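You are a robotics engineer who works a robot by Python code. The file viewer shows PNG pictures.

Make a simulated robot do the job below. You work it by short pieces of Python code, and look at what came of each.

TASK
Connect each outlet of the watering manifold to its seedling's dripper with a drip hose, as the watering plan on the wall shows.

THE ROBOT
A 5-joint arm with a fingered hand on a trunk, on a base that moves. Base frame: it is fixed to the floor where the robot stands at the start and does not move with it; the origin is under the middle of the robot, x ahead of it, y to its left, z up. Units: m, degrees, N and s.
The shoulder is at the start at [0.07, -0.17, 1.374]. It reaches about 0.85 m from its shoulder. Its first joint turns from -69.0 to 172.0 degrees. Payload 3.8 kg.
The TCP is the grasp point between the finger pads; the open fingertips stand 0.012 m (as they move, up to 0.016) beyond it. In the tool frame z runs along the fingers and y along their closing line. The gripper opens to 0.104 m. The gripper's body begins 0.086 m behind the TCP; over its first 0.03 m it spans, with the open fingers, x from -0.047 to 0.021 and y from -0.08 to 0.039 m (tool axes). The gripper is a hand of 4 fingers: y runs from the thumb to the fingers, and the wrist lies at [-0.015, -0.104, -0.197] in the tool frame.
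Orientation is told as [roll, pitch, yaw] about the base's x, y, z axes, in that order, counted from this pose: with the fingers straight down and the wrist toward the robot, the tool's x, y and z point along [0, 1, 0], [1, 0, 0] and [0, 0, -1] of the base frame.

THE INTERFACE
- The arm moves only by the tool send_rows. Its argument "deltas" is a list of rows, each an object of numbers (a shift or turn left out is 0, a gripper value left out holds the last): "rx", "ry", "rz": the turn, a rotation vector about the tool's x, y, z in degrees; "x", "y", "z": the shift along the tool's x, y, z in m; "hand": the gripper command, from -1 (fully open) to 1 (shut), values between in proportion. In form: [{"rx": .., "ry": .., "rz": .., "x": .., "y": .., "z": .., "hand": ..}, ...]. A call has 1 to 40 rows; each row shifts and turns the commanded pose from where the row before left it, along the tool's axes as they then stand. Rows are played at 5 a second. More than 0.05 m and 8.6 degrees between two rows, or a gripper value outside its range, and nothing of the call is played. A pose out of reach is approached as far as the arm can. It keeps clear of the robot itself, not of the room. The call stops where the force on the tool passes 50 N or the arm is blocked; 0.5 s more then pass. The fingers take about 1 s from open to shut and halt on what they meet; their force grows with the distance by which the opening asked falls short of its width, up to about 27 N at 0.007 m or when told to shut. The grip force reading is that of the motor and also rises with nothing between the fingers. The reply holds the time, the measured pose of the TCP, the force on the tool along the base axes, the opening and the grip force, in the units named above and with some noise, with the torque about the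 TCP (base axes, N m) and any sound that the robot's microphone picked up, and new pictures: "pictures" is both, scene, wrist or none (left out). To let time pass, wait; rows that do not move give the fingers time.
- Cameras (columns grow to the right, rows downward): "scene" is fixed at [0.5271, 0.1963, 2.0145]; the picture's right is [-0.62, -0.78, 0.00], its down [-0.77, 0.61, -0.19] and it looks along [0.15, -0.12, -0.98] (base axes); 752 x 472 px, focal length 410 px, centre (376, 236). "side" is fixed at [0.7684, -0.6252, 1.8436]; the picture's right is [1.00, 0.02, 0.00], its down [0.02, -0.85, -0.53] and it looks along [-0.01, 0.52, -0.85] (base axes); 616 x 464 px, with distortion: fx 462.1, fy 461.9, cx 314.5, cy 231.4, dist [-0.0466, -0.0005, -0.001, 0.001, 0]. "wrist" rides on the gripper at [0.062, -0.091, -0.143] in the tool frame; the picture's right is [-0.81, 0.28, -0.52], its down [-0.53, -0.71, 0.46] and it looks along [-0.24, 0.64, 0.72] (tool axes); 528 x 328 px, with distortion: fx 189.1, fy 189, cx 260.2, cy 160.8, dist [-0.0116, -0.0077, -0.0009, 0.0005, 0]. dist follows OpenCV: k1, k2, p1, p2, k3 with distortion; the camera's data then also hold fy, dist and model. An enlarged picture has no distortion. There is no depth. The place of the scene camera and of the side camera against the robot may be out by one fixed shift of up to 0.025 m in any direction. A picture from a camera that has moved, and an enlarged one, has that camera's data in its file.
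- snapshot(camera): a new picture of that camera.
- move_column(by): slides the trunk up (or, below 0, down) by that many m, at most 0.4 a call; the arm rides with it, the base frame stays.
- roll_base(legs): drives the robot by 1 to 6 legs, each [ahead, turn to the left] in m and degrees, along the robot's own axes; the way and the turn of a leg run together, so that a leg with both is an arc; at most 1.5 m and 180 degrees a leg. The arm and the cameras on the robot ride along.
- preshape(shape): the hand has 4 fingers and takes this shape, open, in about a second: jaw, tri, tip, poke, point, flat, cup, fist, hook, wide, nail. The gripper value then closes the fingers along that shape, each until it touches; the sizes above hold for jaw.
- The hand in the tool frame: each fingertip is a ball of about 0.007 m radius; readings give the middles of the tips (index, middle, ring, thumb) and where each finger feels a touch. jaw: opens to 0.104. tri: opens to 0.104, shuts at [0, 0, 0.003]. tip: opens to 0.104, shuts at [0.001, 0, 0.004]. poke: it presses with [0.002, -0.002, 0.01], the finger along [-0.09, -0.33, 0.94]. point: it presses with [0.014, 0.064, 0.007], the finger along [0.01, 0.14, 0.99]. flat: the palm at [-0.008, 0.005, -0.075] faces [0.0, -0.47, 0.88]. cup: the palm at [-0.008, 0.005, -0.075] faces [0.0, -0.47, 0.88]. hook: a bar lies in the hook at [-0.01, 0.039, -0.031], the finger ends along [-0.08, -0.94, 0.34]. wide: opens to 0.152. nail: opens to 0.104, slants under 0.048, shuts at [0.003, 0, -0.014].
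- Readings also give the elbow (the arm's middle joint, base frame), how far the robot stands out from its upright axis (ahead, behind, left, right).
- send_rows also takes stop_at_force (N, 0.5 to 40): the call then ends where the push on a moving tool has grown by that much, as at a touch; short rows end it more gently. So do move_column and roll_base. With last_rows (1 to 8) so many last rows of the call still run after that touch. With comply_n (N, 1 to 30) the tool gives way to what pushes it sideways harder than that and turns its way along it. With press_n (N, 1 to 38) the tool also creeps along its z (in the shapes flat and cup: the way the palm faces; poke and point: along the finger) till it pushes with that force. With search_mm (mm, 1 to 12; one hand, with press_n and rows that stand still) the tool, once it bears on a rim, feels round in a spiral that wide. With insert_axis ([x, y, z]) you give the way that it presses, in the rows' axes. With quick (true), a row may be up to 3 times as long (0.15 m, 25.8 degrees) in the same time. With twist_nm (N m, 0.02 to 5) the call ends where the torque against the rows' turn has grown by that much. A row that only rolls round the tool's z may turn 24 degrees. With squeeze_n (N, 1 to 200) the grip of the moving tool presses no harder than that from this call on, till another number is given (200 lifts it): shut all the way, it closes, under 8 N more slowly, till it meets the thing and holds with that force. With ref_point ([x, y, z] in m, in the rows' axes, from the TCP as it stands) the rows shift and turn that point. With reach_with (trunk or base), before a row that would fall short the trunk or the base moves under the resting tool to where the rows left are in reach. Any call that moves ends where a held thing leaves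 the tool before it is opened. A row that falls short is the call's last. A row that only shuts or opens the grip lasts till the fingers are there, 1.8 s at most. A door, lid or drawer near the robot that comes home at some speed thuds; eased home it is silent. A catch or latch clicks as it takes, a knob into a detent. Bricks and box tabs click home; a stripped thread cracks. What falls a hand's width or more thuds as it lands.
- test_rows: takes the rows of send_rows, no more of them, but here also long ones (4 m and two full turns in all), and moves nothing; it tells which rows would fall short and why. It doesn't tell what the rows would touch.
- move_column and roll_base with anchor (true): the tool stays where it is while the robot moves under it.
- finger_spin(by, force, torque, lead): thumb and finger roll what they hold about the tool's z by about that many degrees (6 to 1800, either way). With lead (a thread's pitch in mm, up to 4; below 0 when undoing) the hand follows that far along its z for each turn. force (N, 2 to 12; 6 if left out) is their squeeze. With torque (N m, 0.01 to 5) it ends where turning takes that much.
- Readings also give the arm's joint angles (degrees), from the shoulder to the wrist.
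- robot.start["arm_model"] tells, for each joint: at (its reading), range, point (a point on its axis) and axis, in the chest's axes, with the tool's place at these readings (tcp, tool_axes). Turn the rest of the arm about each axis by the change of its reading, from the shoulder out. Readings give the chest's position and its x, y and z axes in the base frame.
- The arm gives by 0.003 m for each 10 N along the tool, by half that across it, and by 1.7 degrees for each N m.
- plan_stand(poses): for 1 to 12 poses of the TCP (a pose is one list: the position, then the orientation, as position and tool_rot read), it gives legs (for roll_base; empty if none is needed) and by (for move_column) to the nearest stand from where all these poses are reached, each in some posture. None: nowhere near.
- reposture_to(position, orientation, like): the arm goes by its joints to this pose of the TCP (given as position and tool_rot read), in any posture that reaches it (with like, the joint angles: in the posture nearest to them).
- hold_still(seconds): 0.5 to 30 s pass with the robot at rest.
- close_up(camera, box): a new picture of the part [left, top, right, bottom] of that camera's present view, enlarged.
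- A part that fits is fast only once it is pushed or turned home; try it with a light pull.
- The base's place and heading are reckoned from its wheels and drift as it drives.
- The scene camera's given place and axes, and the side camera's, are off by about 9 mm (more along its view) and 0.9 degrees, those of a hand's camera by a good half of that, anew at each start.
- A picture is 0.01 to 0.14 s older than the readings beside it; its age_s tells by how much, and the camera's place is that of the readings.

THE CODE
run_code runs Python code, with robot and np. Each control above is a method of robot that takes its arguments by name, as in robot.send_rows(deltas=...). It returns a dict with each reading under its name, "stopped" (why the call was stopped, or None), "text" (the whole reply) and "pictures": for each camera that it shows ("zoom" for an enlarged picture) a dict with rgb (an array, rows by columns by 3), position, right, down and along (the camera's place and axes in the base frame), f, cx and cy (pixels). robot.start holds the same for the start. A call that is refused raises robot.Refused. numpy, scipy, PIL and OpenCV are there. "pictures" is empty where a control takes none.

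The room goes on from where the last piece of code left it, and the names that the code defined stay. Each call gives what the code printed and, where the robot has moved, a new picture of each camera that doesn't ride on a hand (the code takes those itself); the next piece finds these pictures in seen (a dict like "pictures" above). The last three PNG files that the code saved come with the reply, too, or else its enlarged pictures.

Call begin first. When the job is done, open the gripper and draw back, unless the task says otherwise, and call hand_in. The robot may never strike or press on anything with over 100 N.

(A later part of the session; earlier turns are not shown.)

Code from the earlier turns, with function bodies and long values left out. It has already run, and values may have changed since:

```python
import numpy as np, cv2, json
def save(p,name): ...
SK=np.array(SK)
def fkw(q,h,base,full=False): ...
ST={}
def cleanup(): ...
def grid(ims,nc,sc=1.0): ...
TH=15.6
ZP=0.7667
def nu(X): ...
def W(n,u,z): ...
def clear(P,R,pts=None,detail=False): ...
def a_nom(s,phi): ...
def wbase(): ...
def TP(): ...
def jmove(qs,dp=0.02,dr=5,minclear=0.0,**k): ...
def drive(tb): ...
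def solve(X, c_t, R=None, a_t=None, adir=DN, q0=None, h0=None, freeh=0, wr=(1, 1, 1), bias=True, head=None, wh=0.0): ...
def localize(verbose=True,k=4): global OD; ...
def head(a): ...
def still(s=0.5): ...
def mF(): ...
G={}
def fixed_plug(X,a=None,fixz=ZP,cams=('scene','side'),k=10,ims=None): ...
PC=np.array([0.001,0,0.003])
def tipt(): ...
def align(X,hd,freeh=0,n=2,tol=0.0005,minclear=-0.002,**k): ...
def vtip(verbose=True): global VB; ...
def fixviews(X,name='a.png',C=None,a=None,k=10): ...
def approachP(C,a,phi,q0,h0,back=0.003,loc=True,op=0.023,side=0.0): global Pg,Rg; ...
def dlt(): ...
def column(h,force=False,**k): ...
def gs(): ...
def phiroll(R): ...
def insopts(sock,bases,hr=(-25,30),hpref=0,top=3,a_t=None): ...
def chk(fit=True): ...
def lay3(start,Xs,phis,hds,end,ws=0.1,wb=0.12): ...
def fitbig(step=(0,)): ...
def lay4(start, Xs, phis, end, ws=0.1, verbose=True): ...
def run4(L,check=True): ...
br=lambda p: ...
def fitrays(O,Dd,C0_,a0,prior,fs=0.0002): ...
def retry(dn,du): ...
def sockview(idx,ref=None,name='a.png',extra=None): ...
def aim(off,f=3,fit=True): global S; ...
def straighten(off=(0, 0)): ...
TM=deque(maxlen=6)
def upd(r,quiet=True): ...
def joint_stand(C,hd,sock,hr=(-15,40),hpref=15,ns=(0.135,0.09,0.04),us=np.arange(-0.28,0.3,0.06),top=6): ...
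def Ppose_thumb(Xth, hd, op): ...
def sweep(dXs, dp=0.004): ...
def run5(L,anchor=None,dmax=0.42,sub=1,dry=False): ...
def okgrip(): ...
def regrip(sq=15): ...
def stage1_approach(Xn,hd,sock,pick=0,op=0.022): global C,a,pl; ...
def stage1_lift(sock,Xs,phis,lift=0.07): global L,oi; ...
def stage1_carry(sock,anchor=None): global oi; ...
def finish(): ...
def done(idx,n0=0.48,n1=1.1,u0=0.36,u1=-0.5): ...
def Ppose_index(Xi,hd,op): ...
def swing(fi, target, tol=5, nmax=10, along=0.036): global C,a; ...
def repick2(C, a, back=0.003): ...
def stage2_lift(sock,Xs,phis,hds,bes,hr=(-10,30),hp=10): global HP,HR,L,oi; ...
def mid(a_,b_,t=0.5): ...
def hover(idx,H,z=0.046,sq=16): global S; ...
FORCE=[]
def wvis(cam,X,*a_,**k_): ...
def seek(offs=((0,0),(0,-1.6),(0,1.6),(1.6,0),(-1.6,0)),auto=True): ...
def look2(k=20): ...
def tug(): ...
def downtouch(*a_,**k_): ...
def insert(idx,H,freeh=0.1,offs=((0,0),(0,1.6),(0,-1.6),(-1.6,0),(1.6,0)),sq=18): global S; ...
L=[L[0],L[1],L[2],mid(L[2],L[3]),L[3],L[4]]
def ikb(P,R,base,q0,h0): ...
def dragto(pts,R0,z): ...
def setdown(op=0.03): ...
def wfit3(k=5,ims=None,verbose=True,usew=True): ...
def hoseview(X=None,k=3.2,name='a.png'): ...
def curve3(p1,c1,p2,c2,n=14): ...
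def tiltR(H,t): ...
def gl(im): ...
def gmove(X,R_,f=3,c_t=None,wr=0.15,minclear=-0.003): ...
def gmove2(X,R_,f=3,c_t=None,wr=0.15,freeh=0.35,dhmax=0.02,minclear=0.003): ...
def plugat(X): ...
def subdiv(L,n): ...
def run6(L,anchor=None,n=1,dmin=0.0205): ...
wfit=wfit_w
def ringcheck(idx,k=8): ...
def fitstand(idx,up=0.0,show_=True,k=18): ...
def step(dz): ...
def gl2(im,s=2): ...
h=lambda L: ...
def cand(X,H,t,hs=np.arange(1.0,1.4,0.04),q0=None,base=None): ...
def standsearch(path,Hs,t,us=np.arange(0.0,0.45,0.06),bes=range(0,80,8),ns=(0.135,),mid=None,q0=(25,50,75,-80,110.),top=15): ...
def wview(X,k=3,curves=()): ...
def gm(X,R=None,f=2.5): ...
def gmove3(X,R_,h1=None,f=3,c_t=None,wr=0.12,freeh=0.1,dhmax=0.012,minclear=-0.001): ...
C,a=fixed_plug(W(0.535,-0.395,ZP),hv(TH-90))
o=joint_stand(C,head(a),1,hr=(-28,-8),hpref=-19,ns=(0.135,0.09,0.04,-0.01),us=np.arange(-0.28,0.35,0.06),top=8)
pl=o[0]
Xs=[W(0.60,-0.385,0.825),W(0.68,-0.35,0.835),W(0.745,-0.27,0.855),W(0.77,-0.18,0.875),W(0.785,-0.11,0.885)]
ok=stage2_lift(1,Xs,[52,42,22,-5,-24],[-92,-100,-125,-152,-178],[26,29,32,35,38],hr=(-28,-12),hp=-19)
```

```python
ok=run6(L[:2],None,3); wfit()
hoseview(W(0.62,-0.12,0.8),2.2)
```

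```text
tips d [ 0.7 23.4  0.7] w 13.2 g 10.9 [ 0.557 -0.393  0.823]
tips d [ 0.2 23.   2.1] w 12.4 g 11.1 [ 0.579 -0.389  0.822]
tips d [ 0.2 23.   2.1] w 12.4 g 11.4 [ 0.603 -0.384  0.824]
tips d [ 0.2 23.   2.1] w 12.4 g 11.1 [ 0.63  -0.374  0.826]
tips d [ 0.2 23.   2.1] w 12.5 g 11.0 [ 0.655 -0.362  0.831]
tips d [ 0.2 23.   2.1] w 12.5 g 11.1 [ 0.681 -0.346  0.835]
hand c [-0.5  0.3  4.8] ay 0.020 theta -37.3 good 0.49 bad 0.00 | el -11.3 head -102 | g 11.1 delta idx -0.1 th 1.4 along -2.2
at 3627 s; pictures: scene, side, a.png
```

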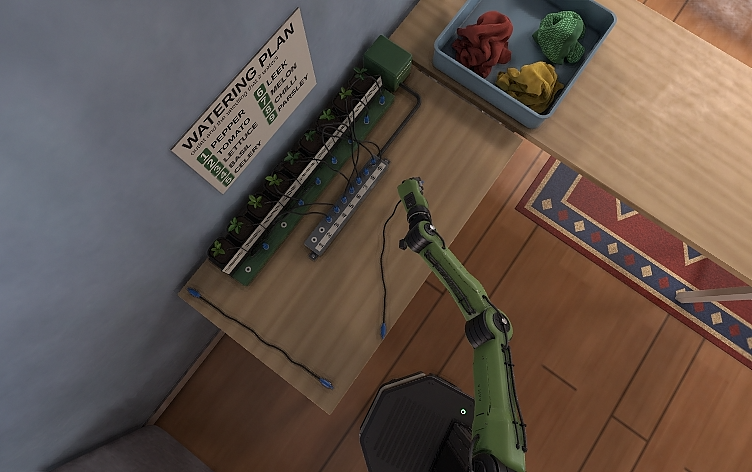

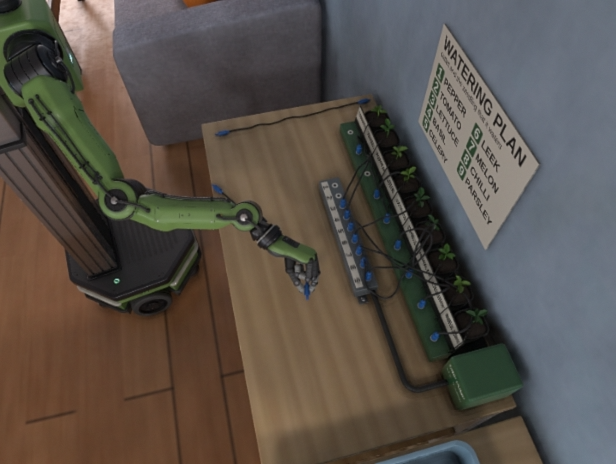

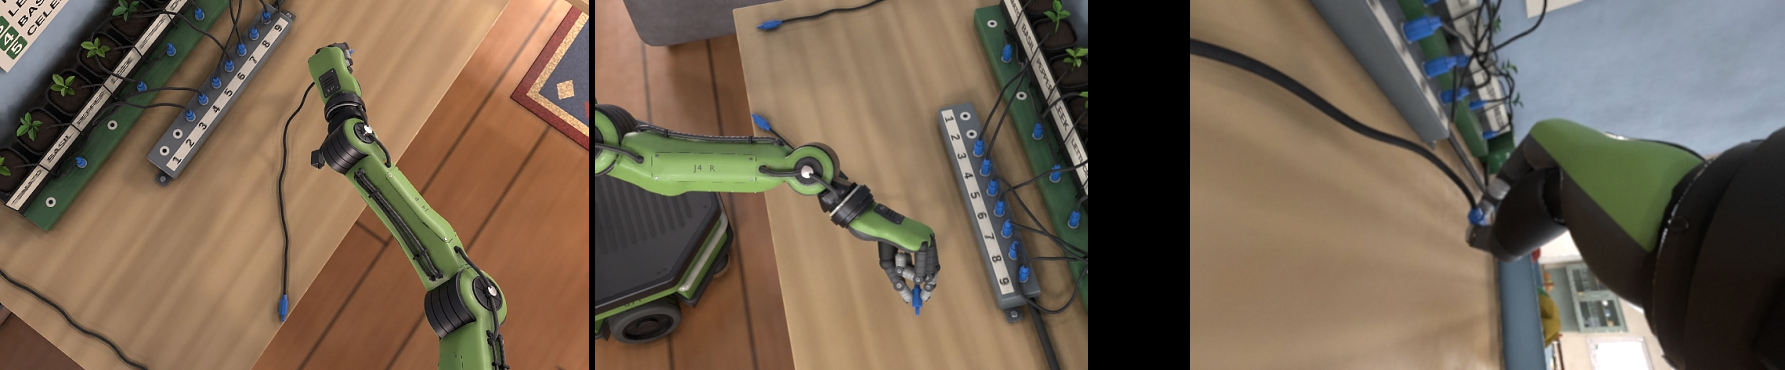

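```python
for dh in (0.10,0.10,0.10):
    column(min(1.48,ST['h']+dh)); still(); chk(False)
wfit()
hoseview(W(0.62,-0.2,0.9),2.2)
print(ST['q'].round(),ST['h'],wbase()[2]-TH)
```

```text
tips d [ 0.2 23.   2.1] w 12.5 g 10.5 [ 0.68  -0.348  0.935]
tips d [ 0.2 23.   2.1] w 12.5 g 11.6 [ 0.68  -0.348  1.035]
tips d [ 0.2 23.   2.1] w 12.5 g 11.0 [ 0.68  -0.348  1.135]
hand c [-0.5  0.4  4.9] ay 0.026 theta -39.3 good 0.57 bad 0.00 | el -9.1 head -102 | g 11.0 delta idx 0.1 th 1.6 along -2.3
[ 18.  55.  60. -43.  15.] 1.467 8.532455771707903
at 3634 s; pictures: scene, side, a.png
```

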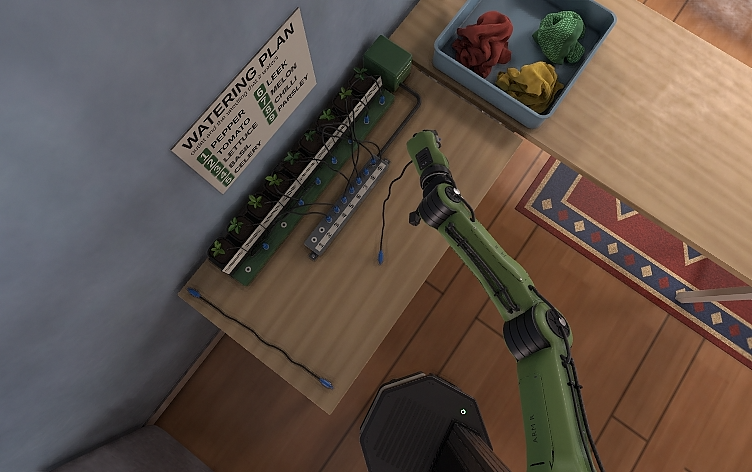

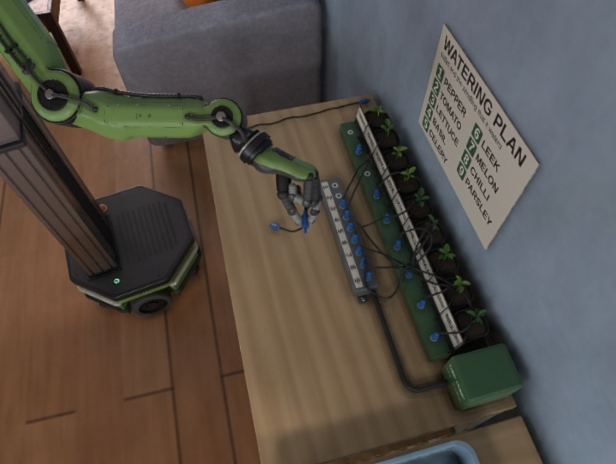

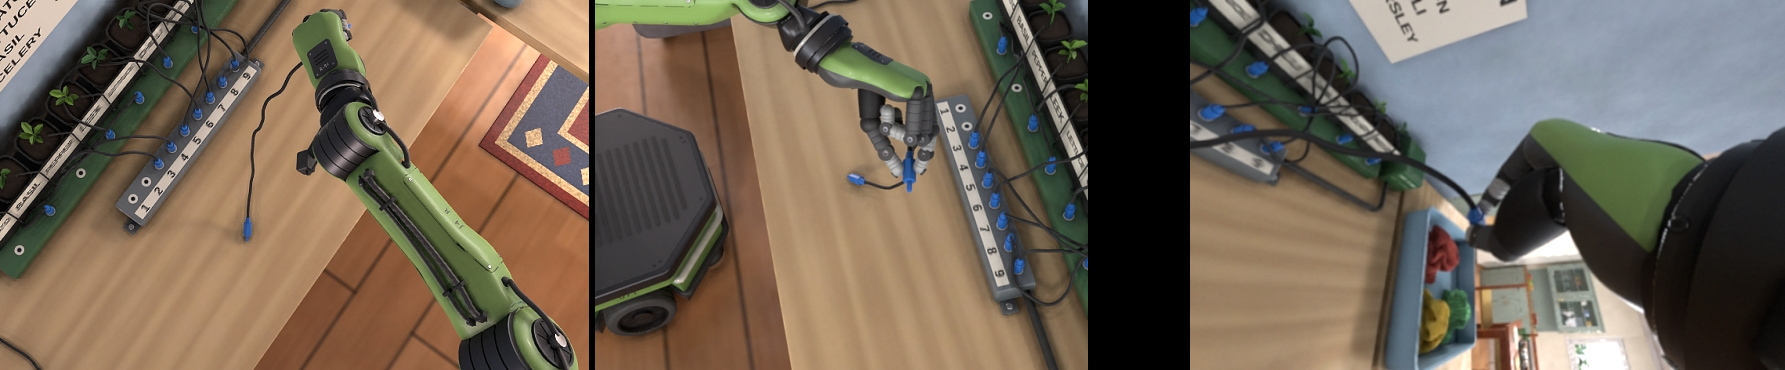

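```python
b=wbase()
print('d1 from here'); insopts(9,[(b[0],b[1],TH+be) for be in range(20,80,5)],hr=(-10,35),hpref=12,top=3,a_t=a_nom(-1,55))
print('a'); _=joint_stand(W(0.70,0.10,ZP),60,9,hr=(-10,35),hpref=12,us=np.arange(-0.28,0.48,0.07),top=4)
print('b'); _=joint_stand(W(0.66,-0.08,ZP),-128,1,hr=(-28,-8),hpref=-19,us=np.arange(0.0,0.48,0.06),top=4)
```

```text
d1 from here
   cost 0.55 base n,u [0.089 0.323] hd 45 | H 11 h 1.15 q [ 24.  51.  58. -71. 118.] cond 0.30 clear 0.018
   cost 0.57 base n,u [0.089 0.323] hd 40 | H 14 h 1.03 q [ 37.  50.  69. -85. 104.] cond 0.33 clear 0.017
   cost 0.58 base n,u [0.089 0.323] hd 40 | H 14 h 1.00 q [ 40.  51.  70. -88. 101.] cond 0.34 clear 0.007
a
cost 0.82 n,u 0.090 0.00 pick hd 74 h 1.25 q [-45.  61.  57.  62. -24.] | hd 74 H 12 h 1.11 q [ 26.  58.  55. -89. 133.]
cost 0.82 n,u 0.135 -0.14 pick hd 86 h 1.29 q [-38.  54.  58.  50. -22.] | hd 88 H 12 h 1.11 q [ 28.  60.  47. -93. 140.]
cost 0.83 n,u 0.135 -0.07 pick hd 81 h 1.28 q [-42.  55.  58.  55. -25.] | hd 81 H 13 h 1.19 q [ 19.  54.  51. -86. 144.]
cost 0.86 n,u 0.090 0.07 pick hd 66 h 1.22 q [-47.  67.  57.  67. -23.] | hd 67 H 14 h 1.15 q [ 21.  54.  58. -83. 133.]
b
cost 1.09 n,u 0.040 0.42 pick hd 40 h 1.16 q [  4.  60.  42. -76.  36.] | hd 39 H -20 h 0.99 q [ 45.  70.  34. -75. 111.]
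cost 1.10 n,u 0.040 0.36 pick hd 39 h 1.14 q [  1.  59.  62. -94.  39.] | hd 39 H -22 h 0.99 q [ 40.  67.  48. -88. 118.]
cost 1.12 n,u 0.135 0.42 pick hd 27 h 1.15 q [ -7.  59.  77. -94.  39.] | hd 25 H -18 h 1.19 q [ 18.  52.  57. -72. 129.]
cost 1.14 n,u 0.040 0.30 pick hd 49 h 1.22 q [ -1.  54.  47. -85.  47.] | hd 39 H -19 h 1.11 q [ 28.  58.  51. -83. 130.]
at 3634 s; pictures: none, as the robot has not moved
```

```python
P,R=TP()
q,h_,P1,R1=solve(W(0.70,-0.41,1.135),PC,R=R,wr=(0.1,0.1,0.1)); print(q.round(),phiroll(R1))
jmove([q],dp=0.012,dr=4,minclear=0.02); still(); chk(False)
column(ST['h']-0.10); still(); chk(False)
column(ST['h']-0.10); still(); chk(False)
column(ST['h']-0.07); still(); chk()
hoseview(W(0.66,-0.22,0.8),2.6)
```

```text
[ 47.  51.  18. -19.  -8.] (np.float64(40.69827602373268), np.float64(14.45862219795219))
tips d [-0.5 23.2  1.5] w 11.9 g 10.9 [ 0.701 -0.41   1.134]
tips d [ 0.1 22.7  0.4] w 12.0 g 11.2 [ 0.701 -0.411  1.035]
tips d [ 0.1 22.7  0.4] w 11.8 g 11.3 [ 0.7   -0.411  0.935]
hand c [-0.8  0.5  5.3] ay 0.016 theta -40.7 good 0.46 bad 0.00 | el -8.2 head -103 | g 11.4 delta idx 0.1 th 1.1 along -2.4
tips d [ 0.2 22.8  1.3] w 11.8 g 11.4 [ 0.701 -0.41   0.866]
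at 3644 s; pictures: scene, side, a.png
```

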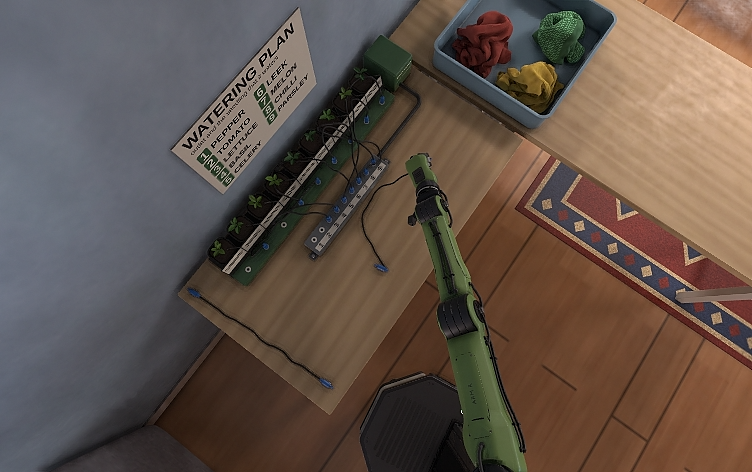

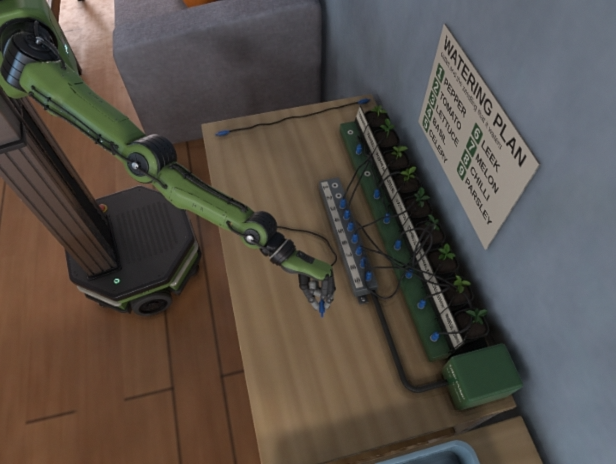

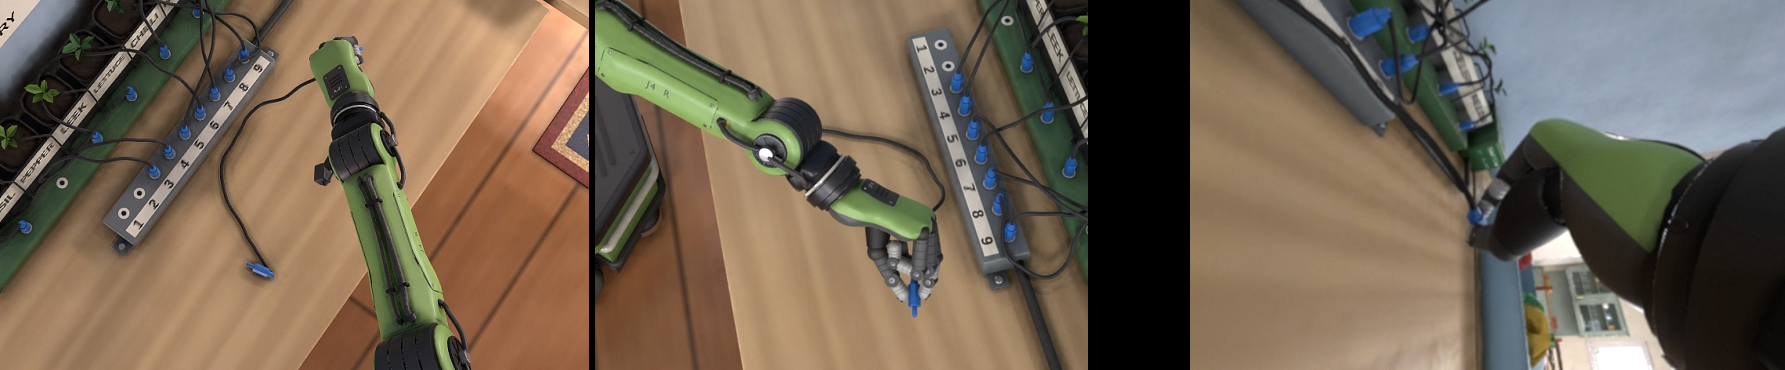

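```python
HR,HP=(-5,30),12
b=wbase()
oi=insopts(9,[(b[0],b[1],TH+be) for be in range(35,56,3)],hr=HR,hpref=HP,top=3)[0]
Xs=[W(0.72,-0.30,0.865),W(0.735,-0.17,0.875),W(0.75,-0.04,0.88),W(0.78,0.08,0.885),W(0.86,0.15,0.885)]
L=lay3((ST['q'],ST['h'],b[2]-TH),Xs,[32,15,-5,-22,-33],[-108,-120,-135,-150,-162],(oi['q2'],oi['h2']+0.05,oi['base'][2]-TH))
ok=run6(L[:2],None,2); wfit()
hoseview(W(0.70,-0.1,0.8),2.6)
```

```text
cost 0.49 base n,u [0.088 0.323] hd 41 | H 12 h 1.03 q [ 32.  52.  72. -84. 114.] cond 0.35 clear 0.015
   cost 0.50 base n,u [0.088 0.323] hd 41 | H 13 h 1.06 q [ 29.  51.  71. -80. 116.] cond 0.34 clear 0.015
   cost 0.51 base n,u [0.088 0.323] hd 41 | H 11 h 1.00 q [ 36.  53.  73. -87. 111.] cond 0.35 clear 0.002
[ 36.  46.  28. -33.   9.] h 1.29 beta 12 X [ 0.72  -0.299  0.868] phi 30 roll 7 plug head -109 el -19 clear 0.092
[ 28.  40.  39. -47.  32.] h 1.37 beta 16 X [ 0.735 -0.17   0.878] phi 17 roll 3 plug head -121 el -32 clear 0.089
[ 22.  35.  51. -59.  56.] h 1.40 beta 20 X [ 0.75  -0.041  0.883] phi 4 roll -1 plug head -136 el -45 clear 0.096
[ 20.  33.  63. -71.  79.] h 1.39 beta 26 X [0.78  0.079 0.887] phi -8 roll -4 plug head -153 el -57 clear 0.113
[ 25.  38.  71. -80.  98.] h 1.27 beta 33 X [0.86  0.149 0.887] phi -23 roll -3 plug head -164 el -72 clear 0.096
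[ 32.  52.  72. -84. 114.] h 1.08 beta 41 X [0.942 0.153 0.86 ] phi -41 roll -1 plug head 11 el -90 clear 0.020
tips d [ 0.2 22.8  1.3] w 11.8 g 11.2 [ 0.717 -0.357  0.866]
tips d [ 0.8 22.   2. ] w 11.8 g 11.7 [ 0.721 -0.3    0.861]
tips d [ 0.8 22.   2. ] w 11.8 g 11.1 [ 0.734 -0.237  0.868]
tips d [ 0.8 22.   2. ] w 11.8 g 10.8 [ 0.737 -0.171  0.875]
hand c [-0.3  0.2  4.2] ay 0.028 theta -42.0 good 0.62 bad 0.00 | el -31.0 head -120 | g 10.8 delta idx -0.2 th 1.7 along -1.3
at 3660 s; pictures: scene, side, a.png
```

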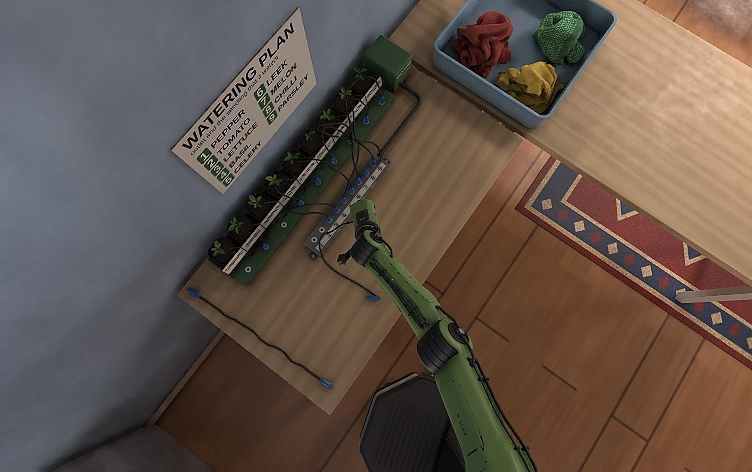

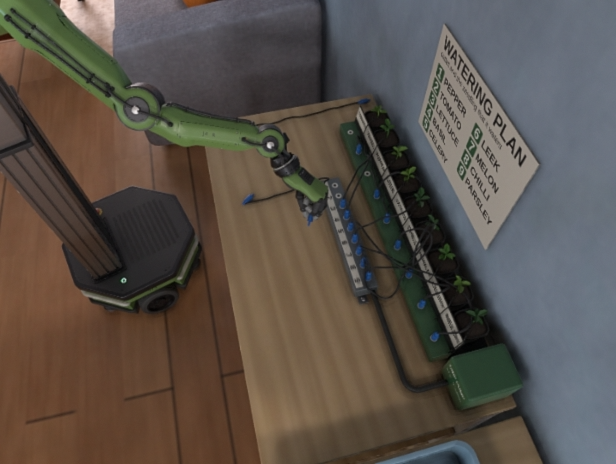

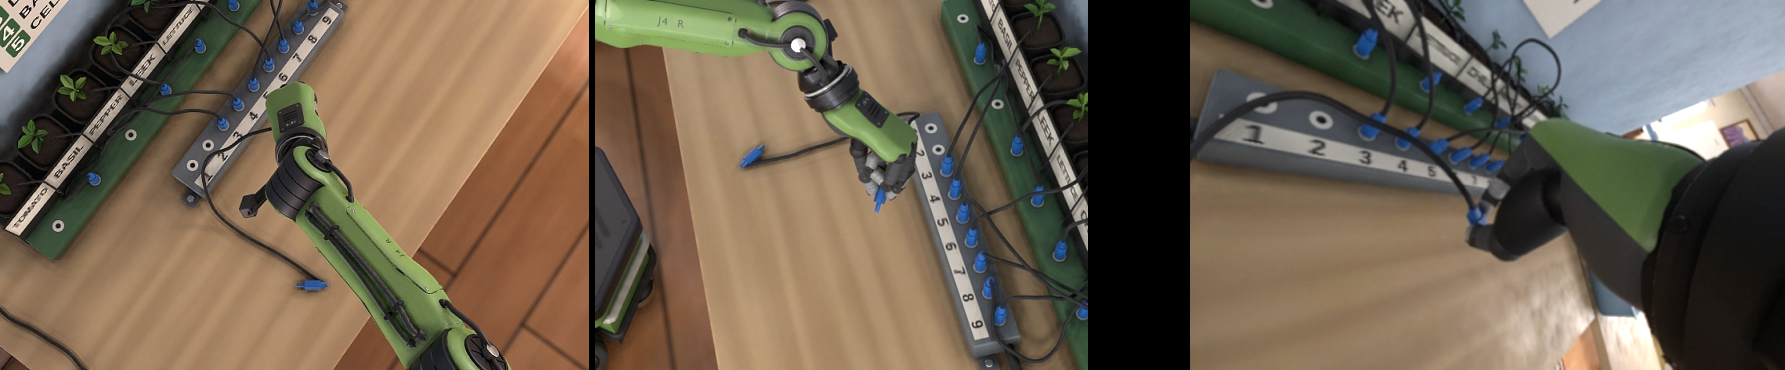

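```python
ok=run6(L[2:3],None,2); wfit()
hoseview(W(0.72,0.03,0.8),2.6)
```

```text
tips d [ 0.8 22.   2. ] w 11.8 g 11.4 [ 0.748 -0.105  0.874]
tips d [ 0.8 22.   2. ] w 11.8 g 11.6 [ 0.752 -0.041  0.878]
hand c [0.  0.4 4. ] ay 0.049 theta -42.2 good 0.57 bad 0.04 | el -43.9 head -134 | g 11.6 delta idx -0.1 th 1.9 along -1.0
at 3667 s; pictures: scene, side, a.png
```

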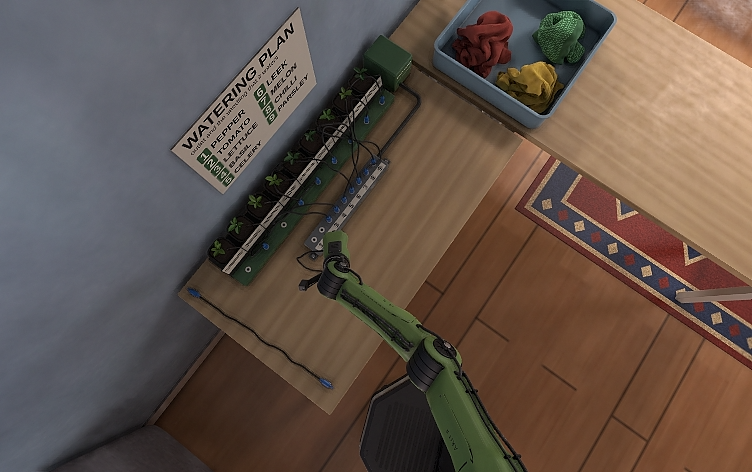

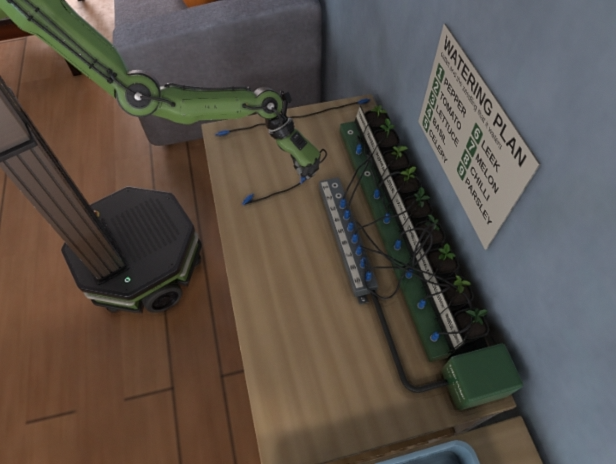

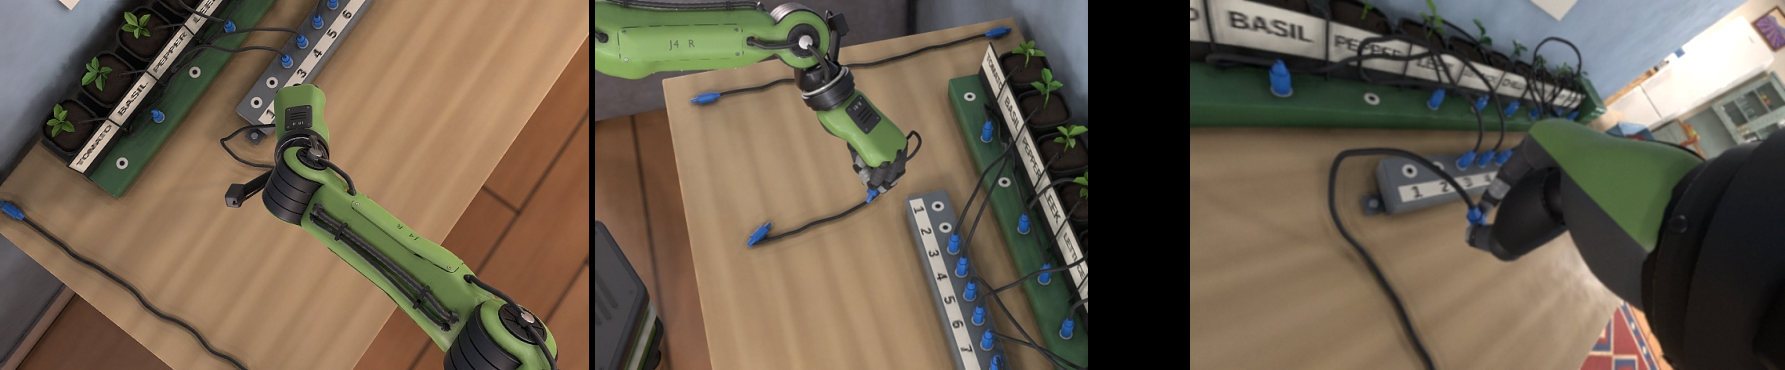

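```python
ok=run6(L[3:4],None,2); wfit()
if ok: ok=run6(L[4:5],None,3); wfit()
hoseview(W(0.78,0.1,0.8),2.6)
```

```text
tips d [-0.3 22.6  0.6] w 12.1 g 11.1 [0.77  0.019 0.881]
tips d [ 1.2 23.4  2.5] w 12.1 g 11.2 [0.781 0.083 0.885]
hand c [-0.2  0.1  3.7] ay 0.038 theta -46.3 good 0.55 bad 0.04 | el -51.3 head -149 | g 11.2 delta idx -1.6 th 1.1 along -1.5
tips d [-0.3 23.3  1.9] w 12.1 g 11.5 [0.813 0.103 0.883]
tips d [-0.3 23.3  1.9] w 12.1 g 11.4 [0.84  0.125 0.883]
tips d [ 1.4 22.2  0.8] w 12.1 g 10.9 [0.863 0.151 0.885]
hand c [-0.2  0.1  3.9] ay 0.043 theta -46.5 good 0.56 bad 0.00 | el -66.5 head -159 | g 10.9 delta idx -0.3 th 1.2 along -2.2
at 3684 s; pictures: scene, side, a.png
```

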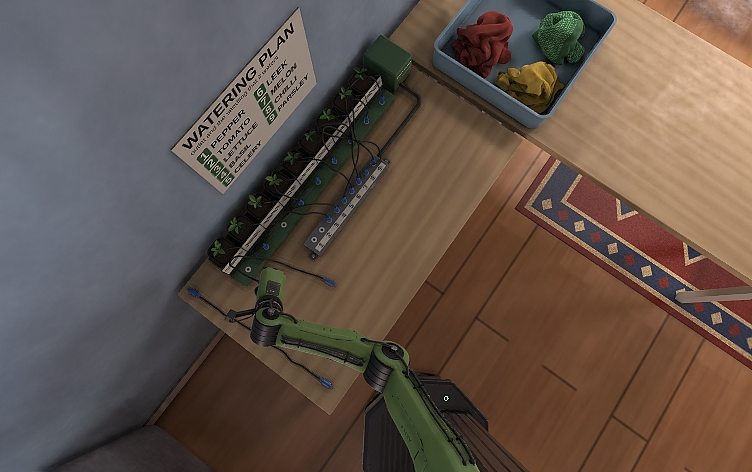

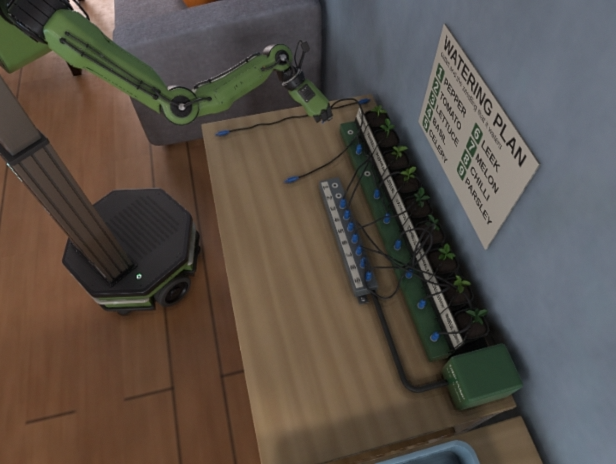

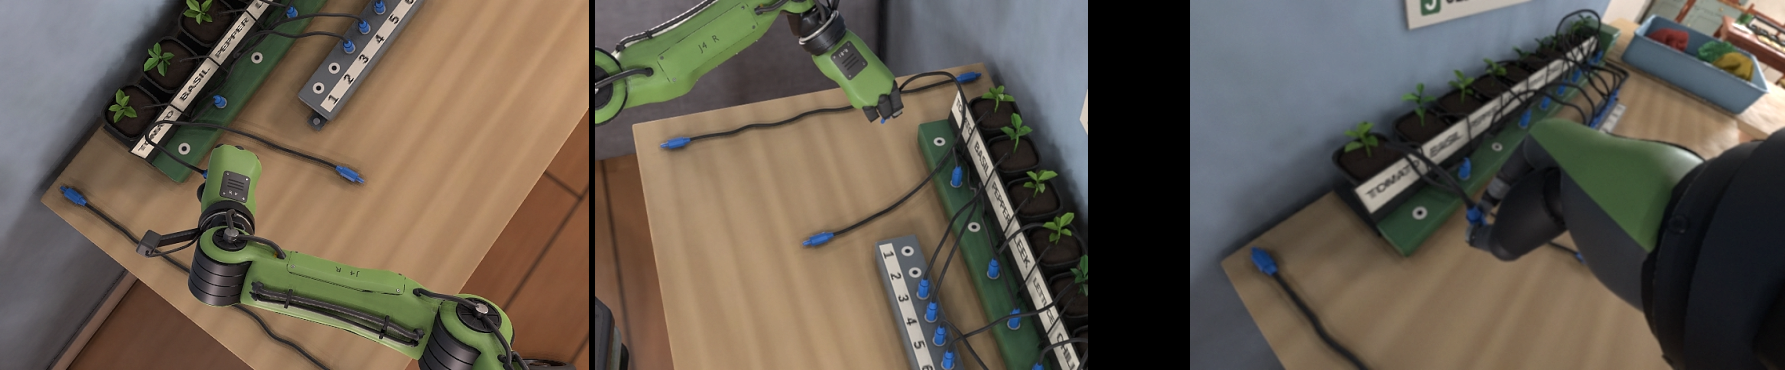

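```python
b=wbase()
oi=insopts(9,[(b[0],b[1],TH+be) for be in range(35,56,3)],hr=HR,hpref=HP,top=3)[0]
Lx=subdiv([(oi['q2'],oi['h2']+0.05,oi['base'][2]-TH)],5)
ok=run6(Lx[:3],None,1); wfit()
hoseview(W(0.86,0.1,0.8),3.2)
```

```text
cost 0.48 base n,u [0.091 0.323] hd 41 | H 12 h 1.06 q [ 24.  53.  74. -77. 125.] cond 0.36 clear 0.011
   cost 0.50 base n,u [0.091 0.323] hd 41 | H 11 h 1.03 q [ 28.  53.  76. -82. 123.] cond 0.36 clear 0.012
   cost 0.50 base n,u [0.091 0.323] hd 44 | H 12 h 1.12 q [ 17.  53.  69. -70. 132.] cond 0.34 clear 0.011
tips d [ 0.2 22.7  1.7] w 12.1 g 11.6 [0.881 0.15  0.877]
tips d [ 0.2 22.7  1.7] w 12.1 g 11.4 [0.898 0.15  0.87 ]
tips d [ 0.2 22.7  1.7] w 12.1 g 11.2 [0.913 0.15  0.862]
hand c [-0.3  0.2  4.2] ay 0.033 theta -46.9 good 0.50 bad 0.00 | el -79.8 head -163 | g 11.2 delta idx 0.0 th 1.4 along -1.8
at 3692 s; pictures: scene, side, a.png
```

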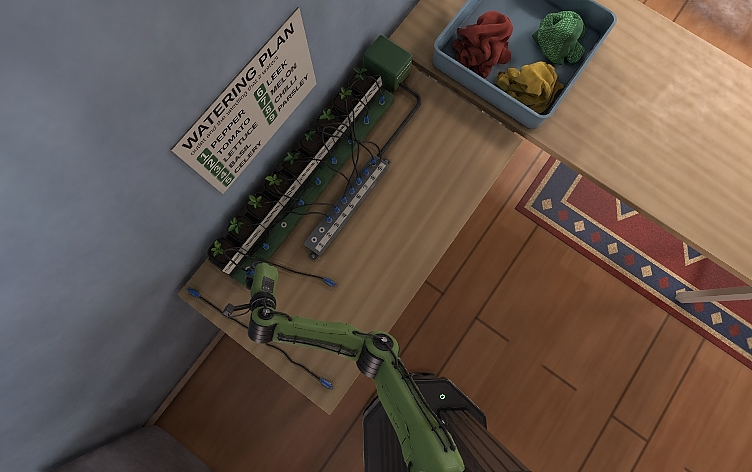

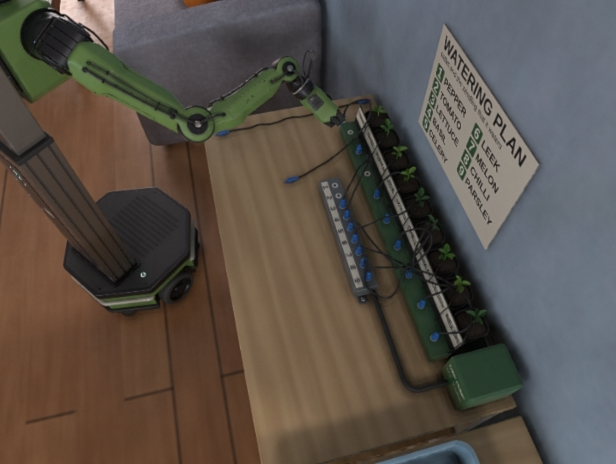

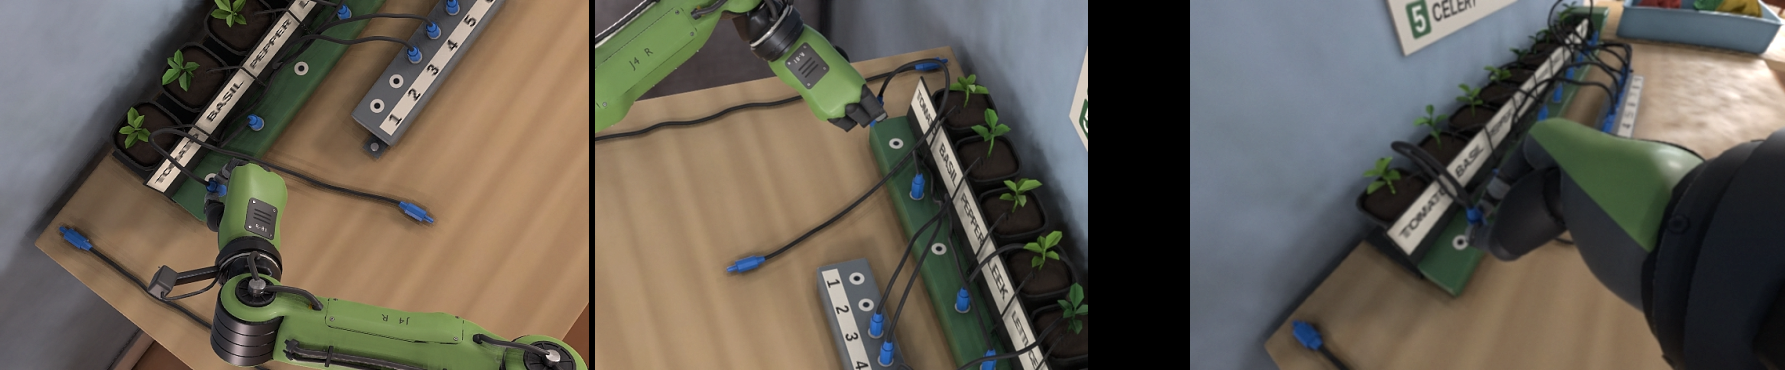

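```python
ok=run6(Lx[3:],None,1); still(); wfit()
column(ST['h']+0.02); still()
FORCE[:]=[9]; S=SK[9].copy(); VB=np.zeros(3); print(localize()); vtip()
ims=[]; wfit(ims=ims)
save(np.hstack([np.clip(ims[0]*1.4,0,255).astype(np.uint8),ringcheck(9,6)]),'a.png'); cleanup()
```

```text
tips d [ 0.2 22.7  1.7] w 12.1 g 10.7 [0.929 0.151 0.861]
tips d [-0.7 22.7  0.3] w 11.3 g 11.0 [0.942 0.156 0.858]
hand c [-0.3  0.4  4.9] ay 0.024 theta -46.3 good 0.51 bad 0.00 | el -88.7 head 92 | g 10.7 delta idx 0.6 th 0.3 along -2.1
no rings found
None
vtip lat [-1.4 -1.1] depth -56.0 (no rings)
hand c [-1.   0.4  4.6] ay 0.019 theta -49.6 good 0.48 bad 0.00 | el -86.6 head 164 | g 11.2 delta idx -0.0 th 1.9 along -2.1
at 3700 s; pictures: scene, side, a.png
```

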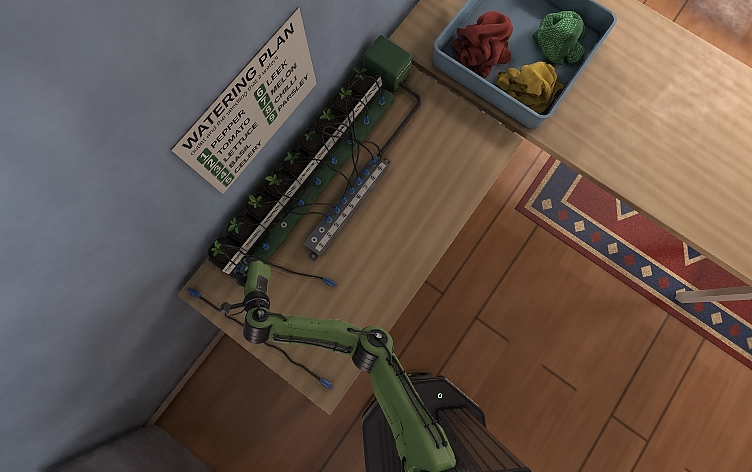

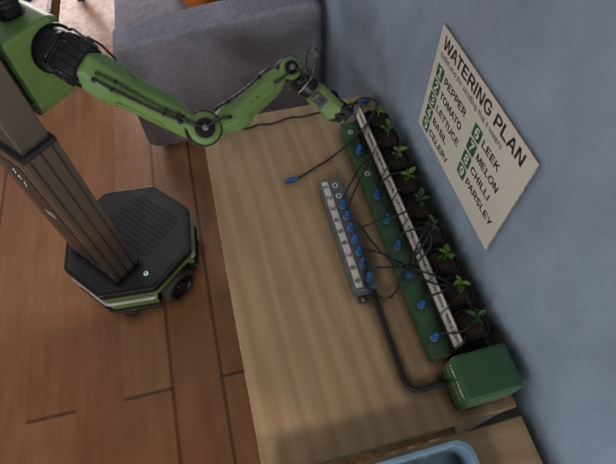

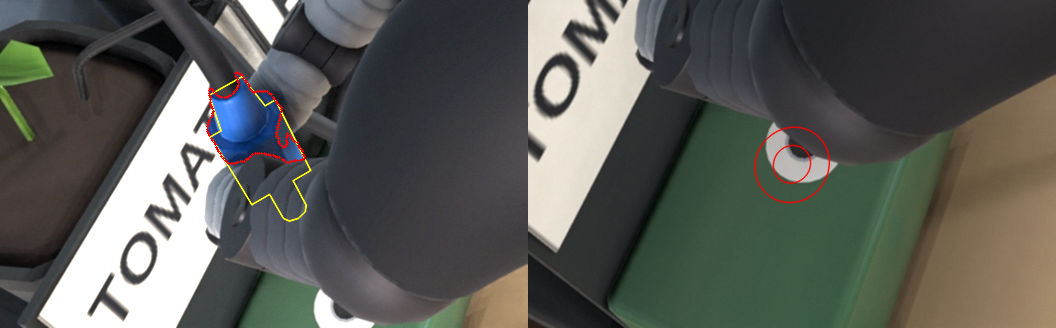

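```python
column(ST['h']+0.04); still()
print(localize()); vtip()
ims=[]; wfit(ims=ims)
save(np.hstack([np.clip(ims[0]*1.4,0,255).astype(np.uint8),ringcheck(9,6)]),'a.png'); cleanup(); print(gs())
```

```text
loc 1 of 1 shift [-0.001   0.0016  0.1456] rms 0.0 pose fix [-0.0004  0.0007 -0.0003] [-0.0001 -0.0001 -0.    ] OD [-0.0016  0.0071  2.0372]
[-0.001   0.0016  0.1456 -0.      0.     -0.     -0.     -0.     -0.    ]
vtip lat [-2.1  4.2] depth -96.0 (rings)
hand c [-0.2  0.2  4.4] ay 0.004 theta -49.6 good 0.47 bad 0.00 | el -86.1 head 152 | g 10.8 delta idx 0.1 th 2.3 along -1.7
tips d [ 2.1 22.2  1.1] w 11.4 g 10.8
at 3702 s; pictures: scene, side, a.png
```

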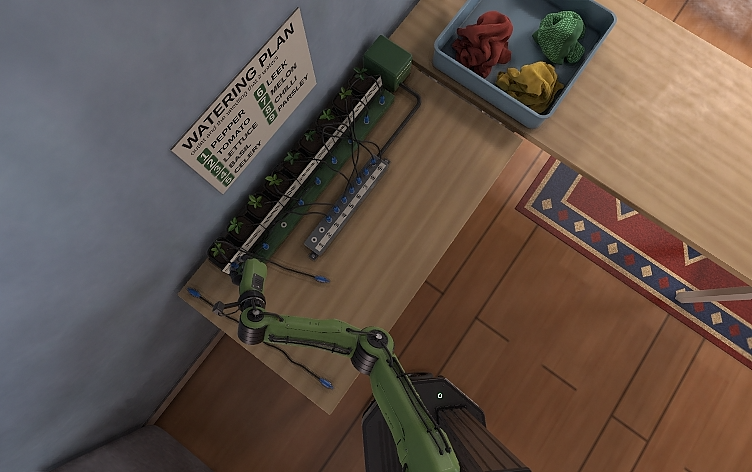

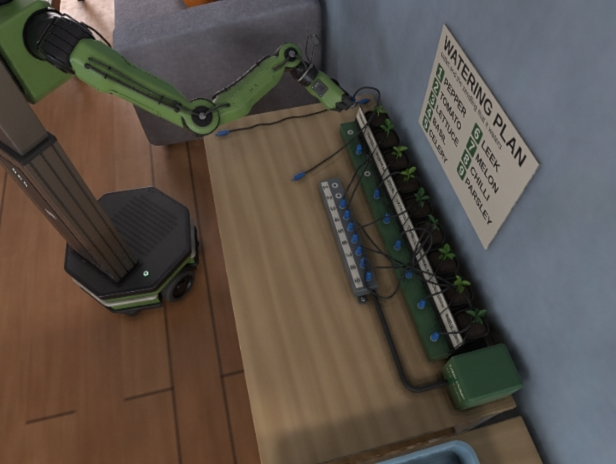

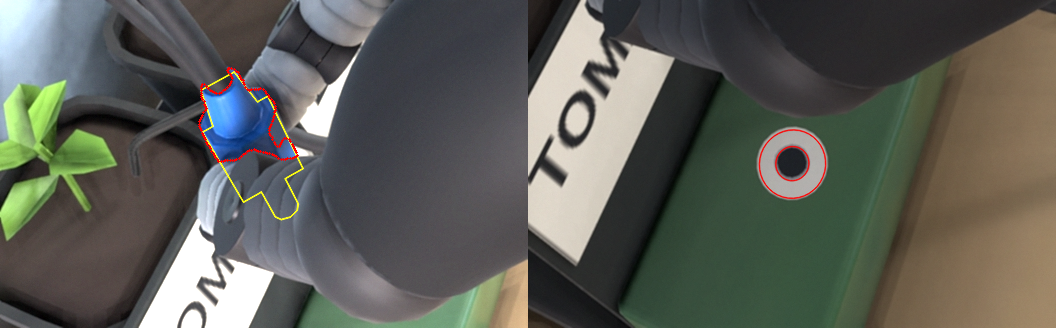

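```python
ims=[]; wfit3(ims=ims)
q,h_,P,R=solve(S+[0,0,-0.0122],tipt(),a_t=G['a'],h0=ST['h']-0.108,freeh=0.1,head=12,wh=0.3); print(q.round(),h_,clear(*fkw(q,h_,wbase(),True)[:3],True),phiroll(R))
save(grid(ims,3),'a.png'); cleanup()
```

```text
fit3 (3) c [-1.5  0.9  6.1] ay -0.005 theta -50.3 good 0.49 bad 0.00 | el -85.2 head 152
[ 21.  56.  79. -76. 127.] 1.042063166554055 (np.float64(0.011416950827606706), (np.int64(6), np.int64(4))) (np.float64(-50.26750023727691), np.float64(0.29558854243957156))
at 3702 s; pictures: a.png
```

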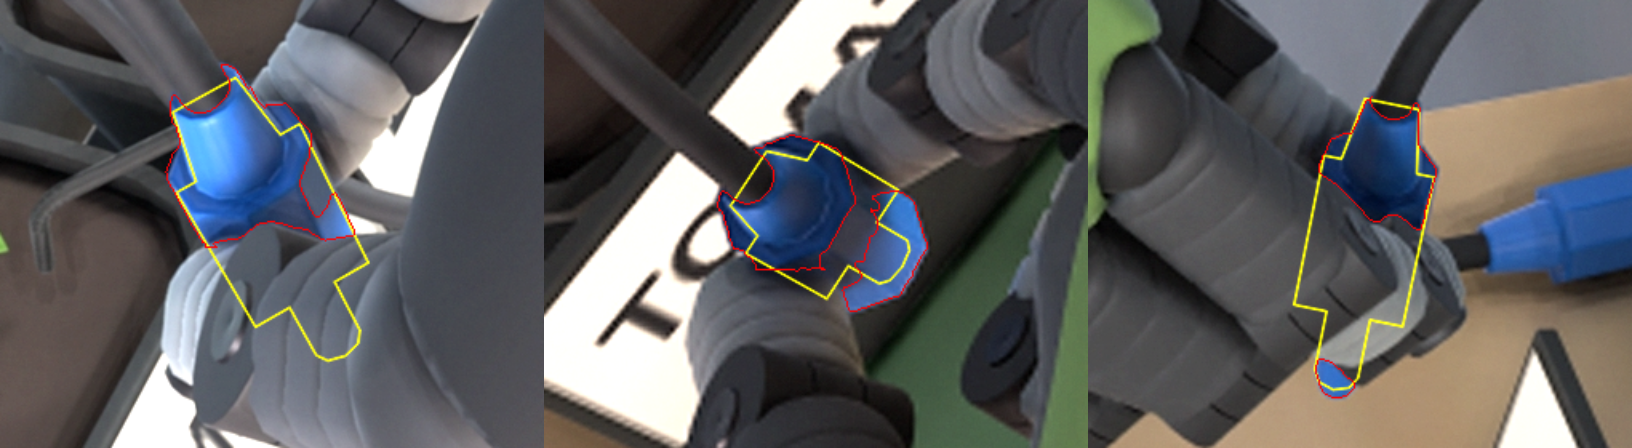

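```python
wfit=wfit3
align(S+[0,0,0.09],12,freeh=0.1,n=2); wfit(); vtip(); print(gs())
FORCE[:]=[]
column(ST['h']-0.068); still(); ims=[]; wfit(ims=ims); vtip(); print(gs(),nu(mF()).round(1))
save(grid(ims,3),'a.png'); cleanup()
```

```text
tip err [-1.2 -0.3 -0.5] tilt 0.1 H 12 q [ 20.3  55.7  79.1 -75.8 127.3] h 1.1491 F [ 0.13  0.05 -0.12]
fit3 (3) c [-0.6  0.2  4.7] ay -0.007 theta -49.6 good 0.55 bad 0.00 | el -89.4 head 24
vtip lat [-1.   0.2] depth -91.1 (rings)
tips d [ 1.5 21.8  1.2] w 11.4 g 11.3
fit3 (3) c [-1.2  0.3  5.1] ay 0.002 theta -48.0 good 0.48 bad 0.00 | el -87.8 head 2
vtip lat [-0.1  0.3] depth -23.7 (rings)
tips d [ 1.5 21.8  1.2] w 11.4 g 11.4 [-0.1  0.1  0.2]
at 3707 s; pictures: scene, side, a.png
```

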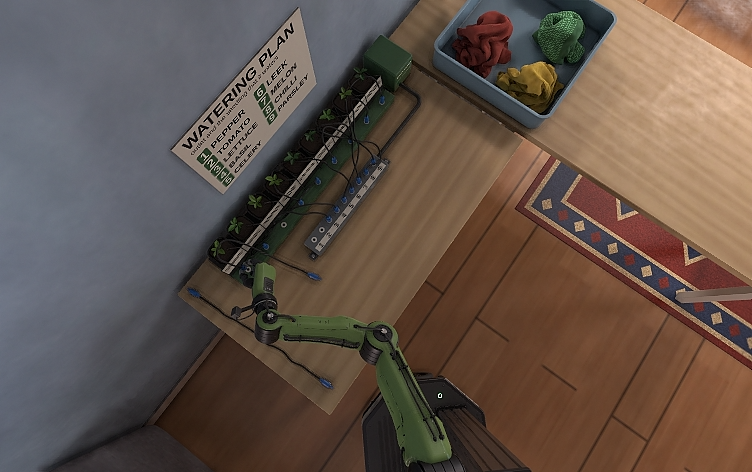

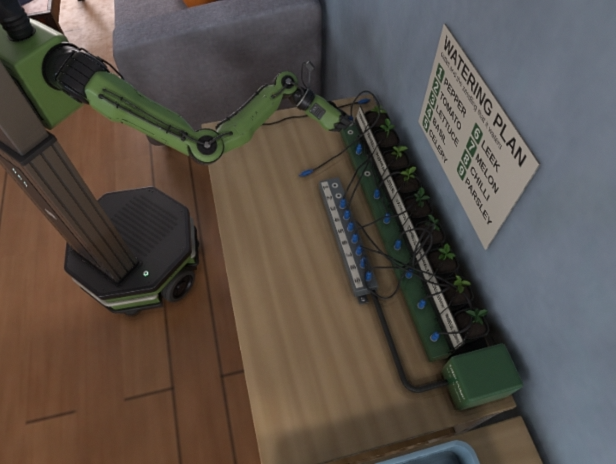

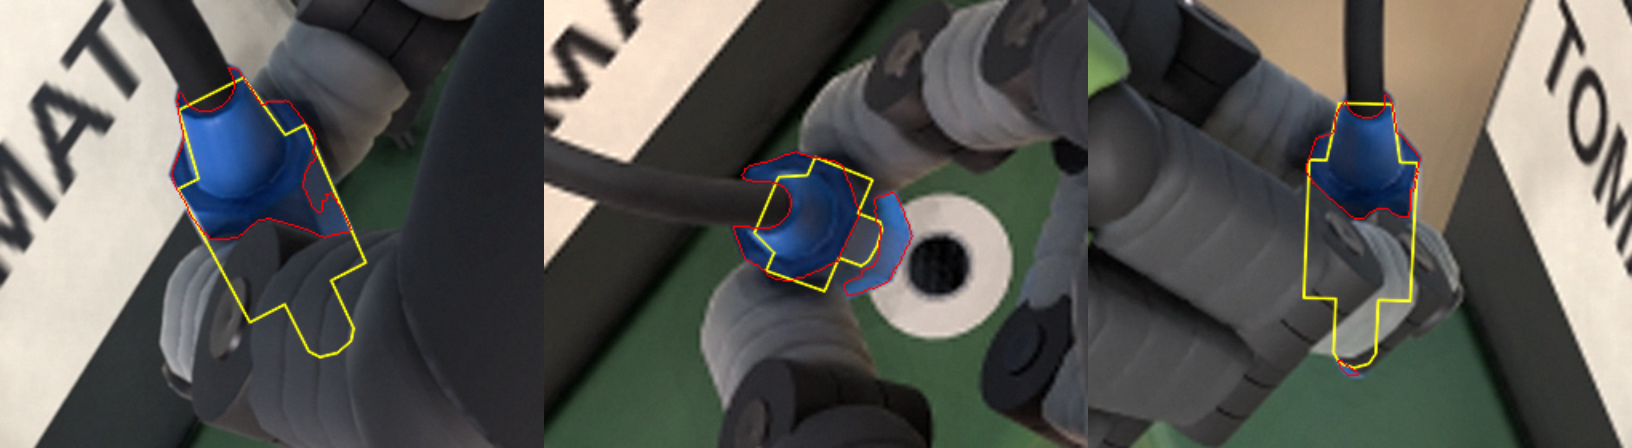

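```python
r=seek(((0,0),(-1.6,0),(1.6,0),(0,1.6),(0,-1.6))); print(r)
look2()
```

```text
fit3 (3) c [-1.2  0.3  5.1] ay 0.002 theta -48.1 good 0.48 bad 0.00 | el -87.8 head 1
vtip lat [-0.1  0.3] depth -23.7 (rings)
vtip lat [-0.1  0.1] depth -2.1 (rings)
push stop  Fz 0.5 depth 5.5 lat [-0.9 -1.1] F nu [0.3 0.1 0.9] w 12.9 g 11.1 
fit3 (3) c [-1.1  0.8  5.5] ay 0.010 theta -46.3 good 0.48 bad 0.00 | el -88.0 head -3
vtip lat [ 0.3 -0.4] depth 4.2 (rings)
tips d [ 1.5 21.8  1.2] w 12.9 g 11.1
push free  Fz 6.8 depth 9.8 lat [-0.2 -0.4] F nu [-0.3 -1.1  6.4] w 11.8 g 16.7 
fit3 (3) c [0.7 0.3 4.4] ay 0.016 theta -46.6 good 0.49 bad 0.00 | el -88.0 head -14
vtip lat [ 0.2 -0.5] depth 7.5 (rings)
push free snap Fz 10.2 depth 11.5 lat [1.  0.3] F nu [ 1.3 -1.8 10.1] w 11.8 g 16.5 
fit3 (3) c [0.3 1.2 5. ] ay 0.024 theta -49.5 good 0.45 bad 0.00 | el -88.5 head -116
vtip lat [ 0.2 -0.4] depth 12.4 (rings)
touch [([1.1, 7.1, 2.2], 'z 50.0'), None, None, ([2.0, -5.7, 1.9], 'z 51.0')]
snapped True tips d [-0.1 21.5  0.5] w 11.8 g 16.5
True
at 3718 s; pictures: scene, side, a.png
```

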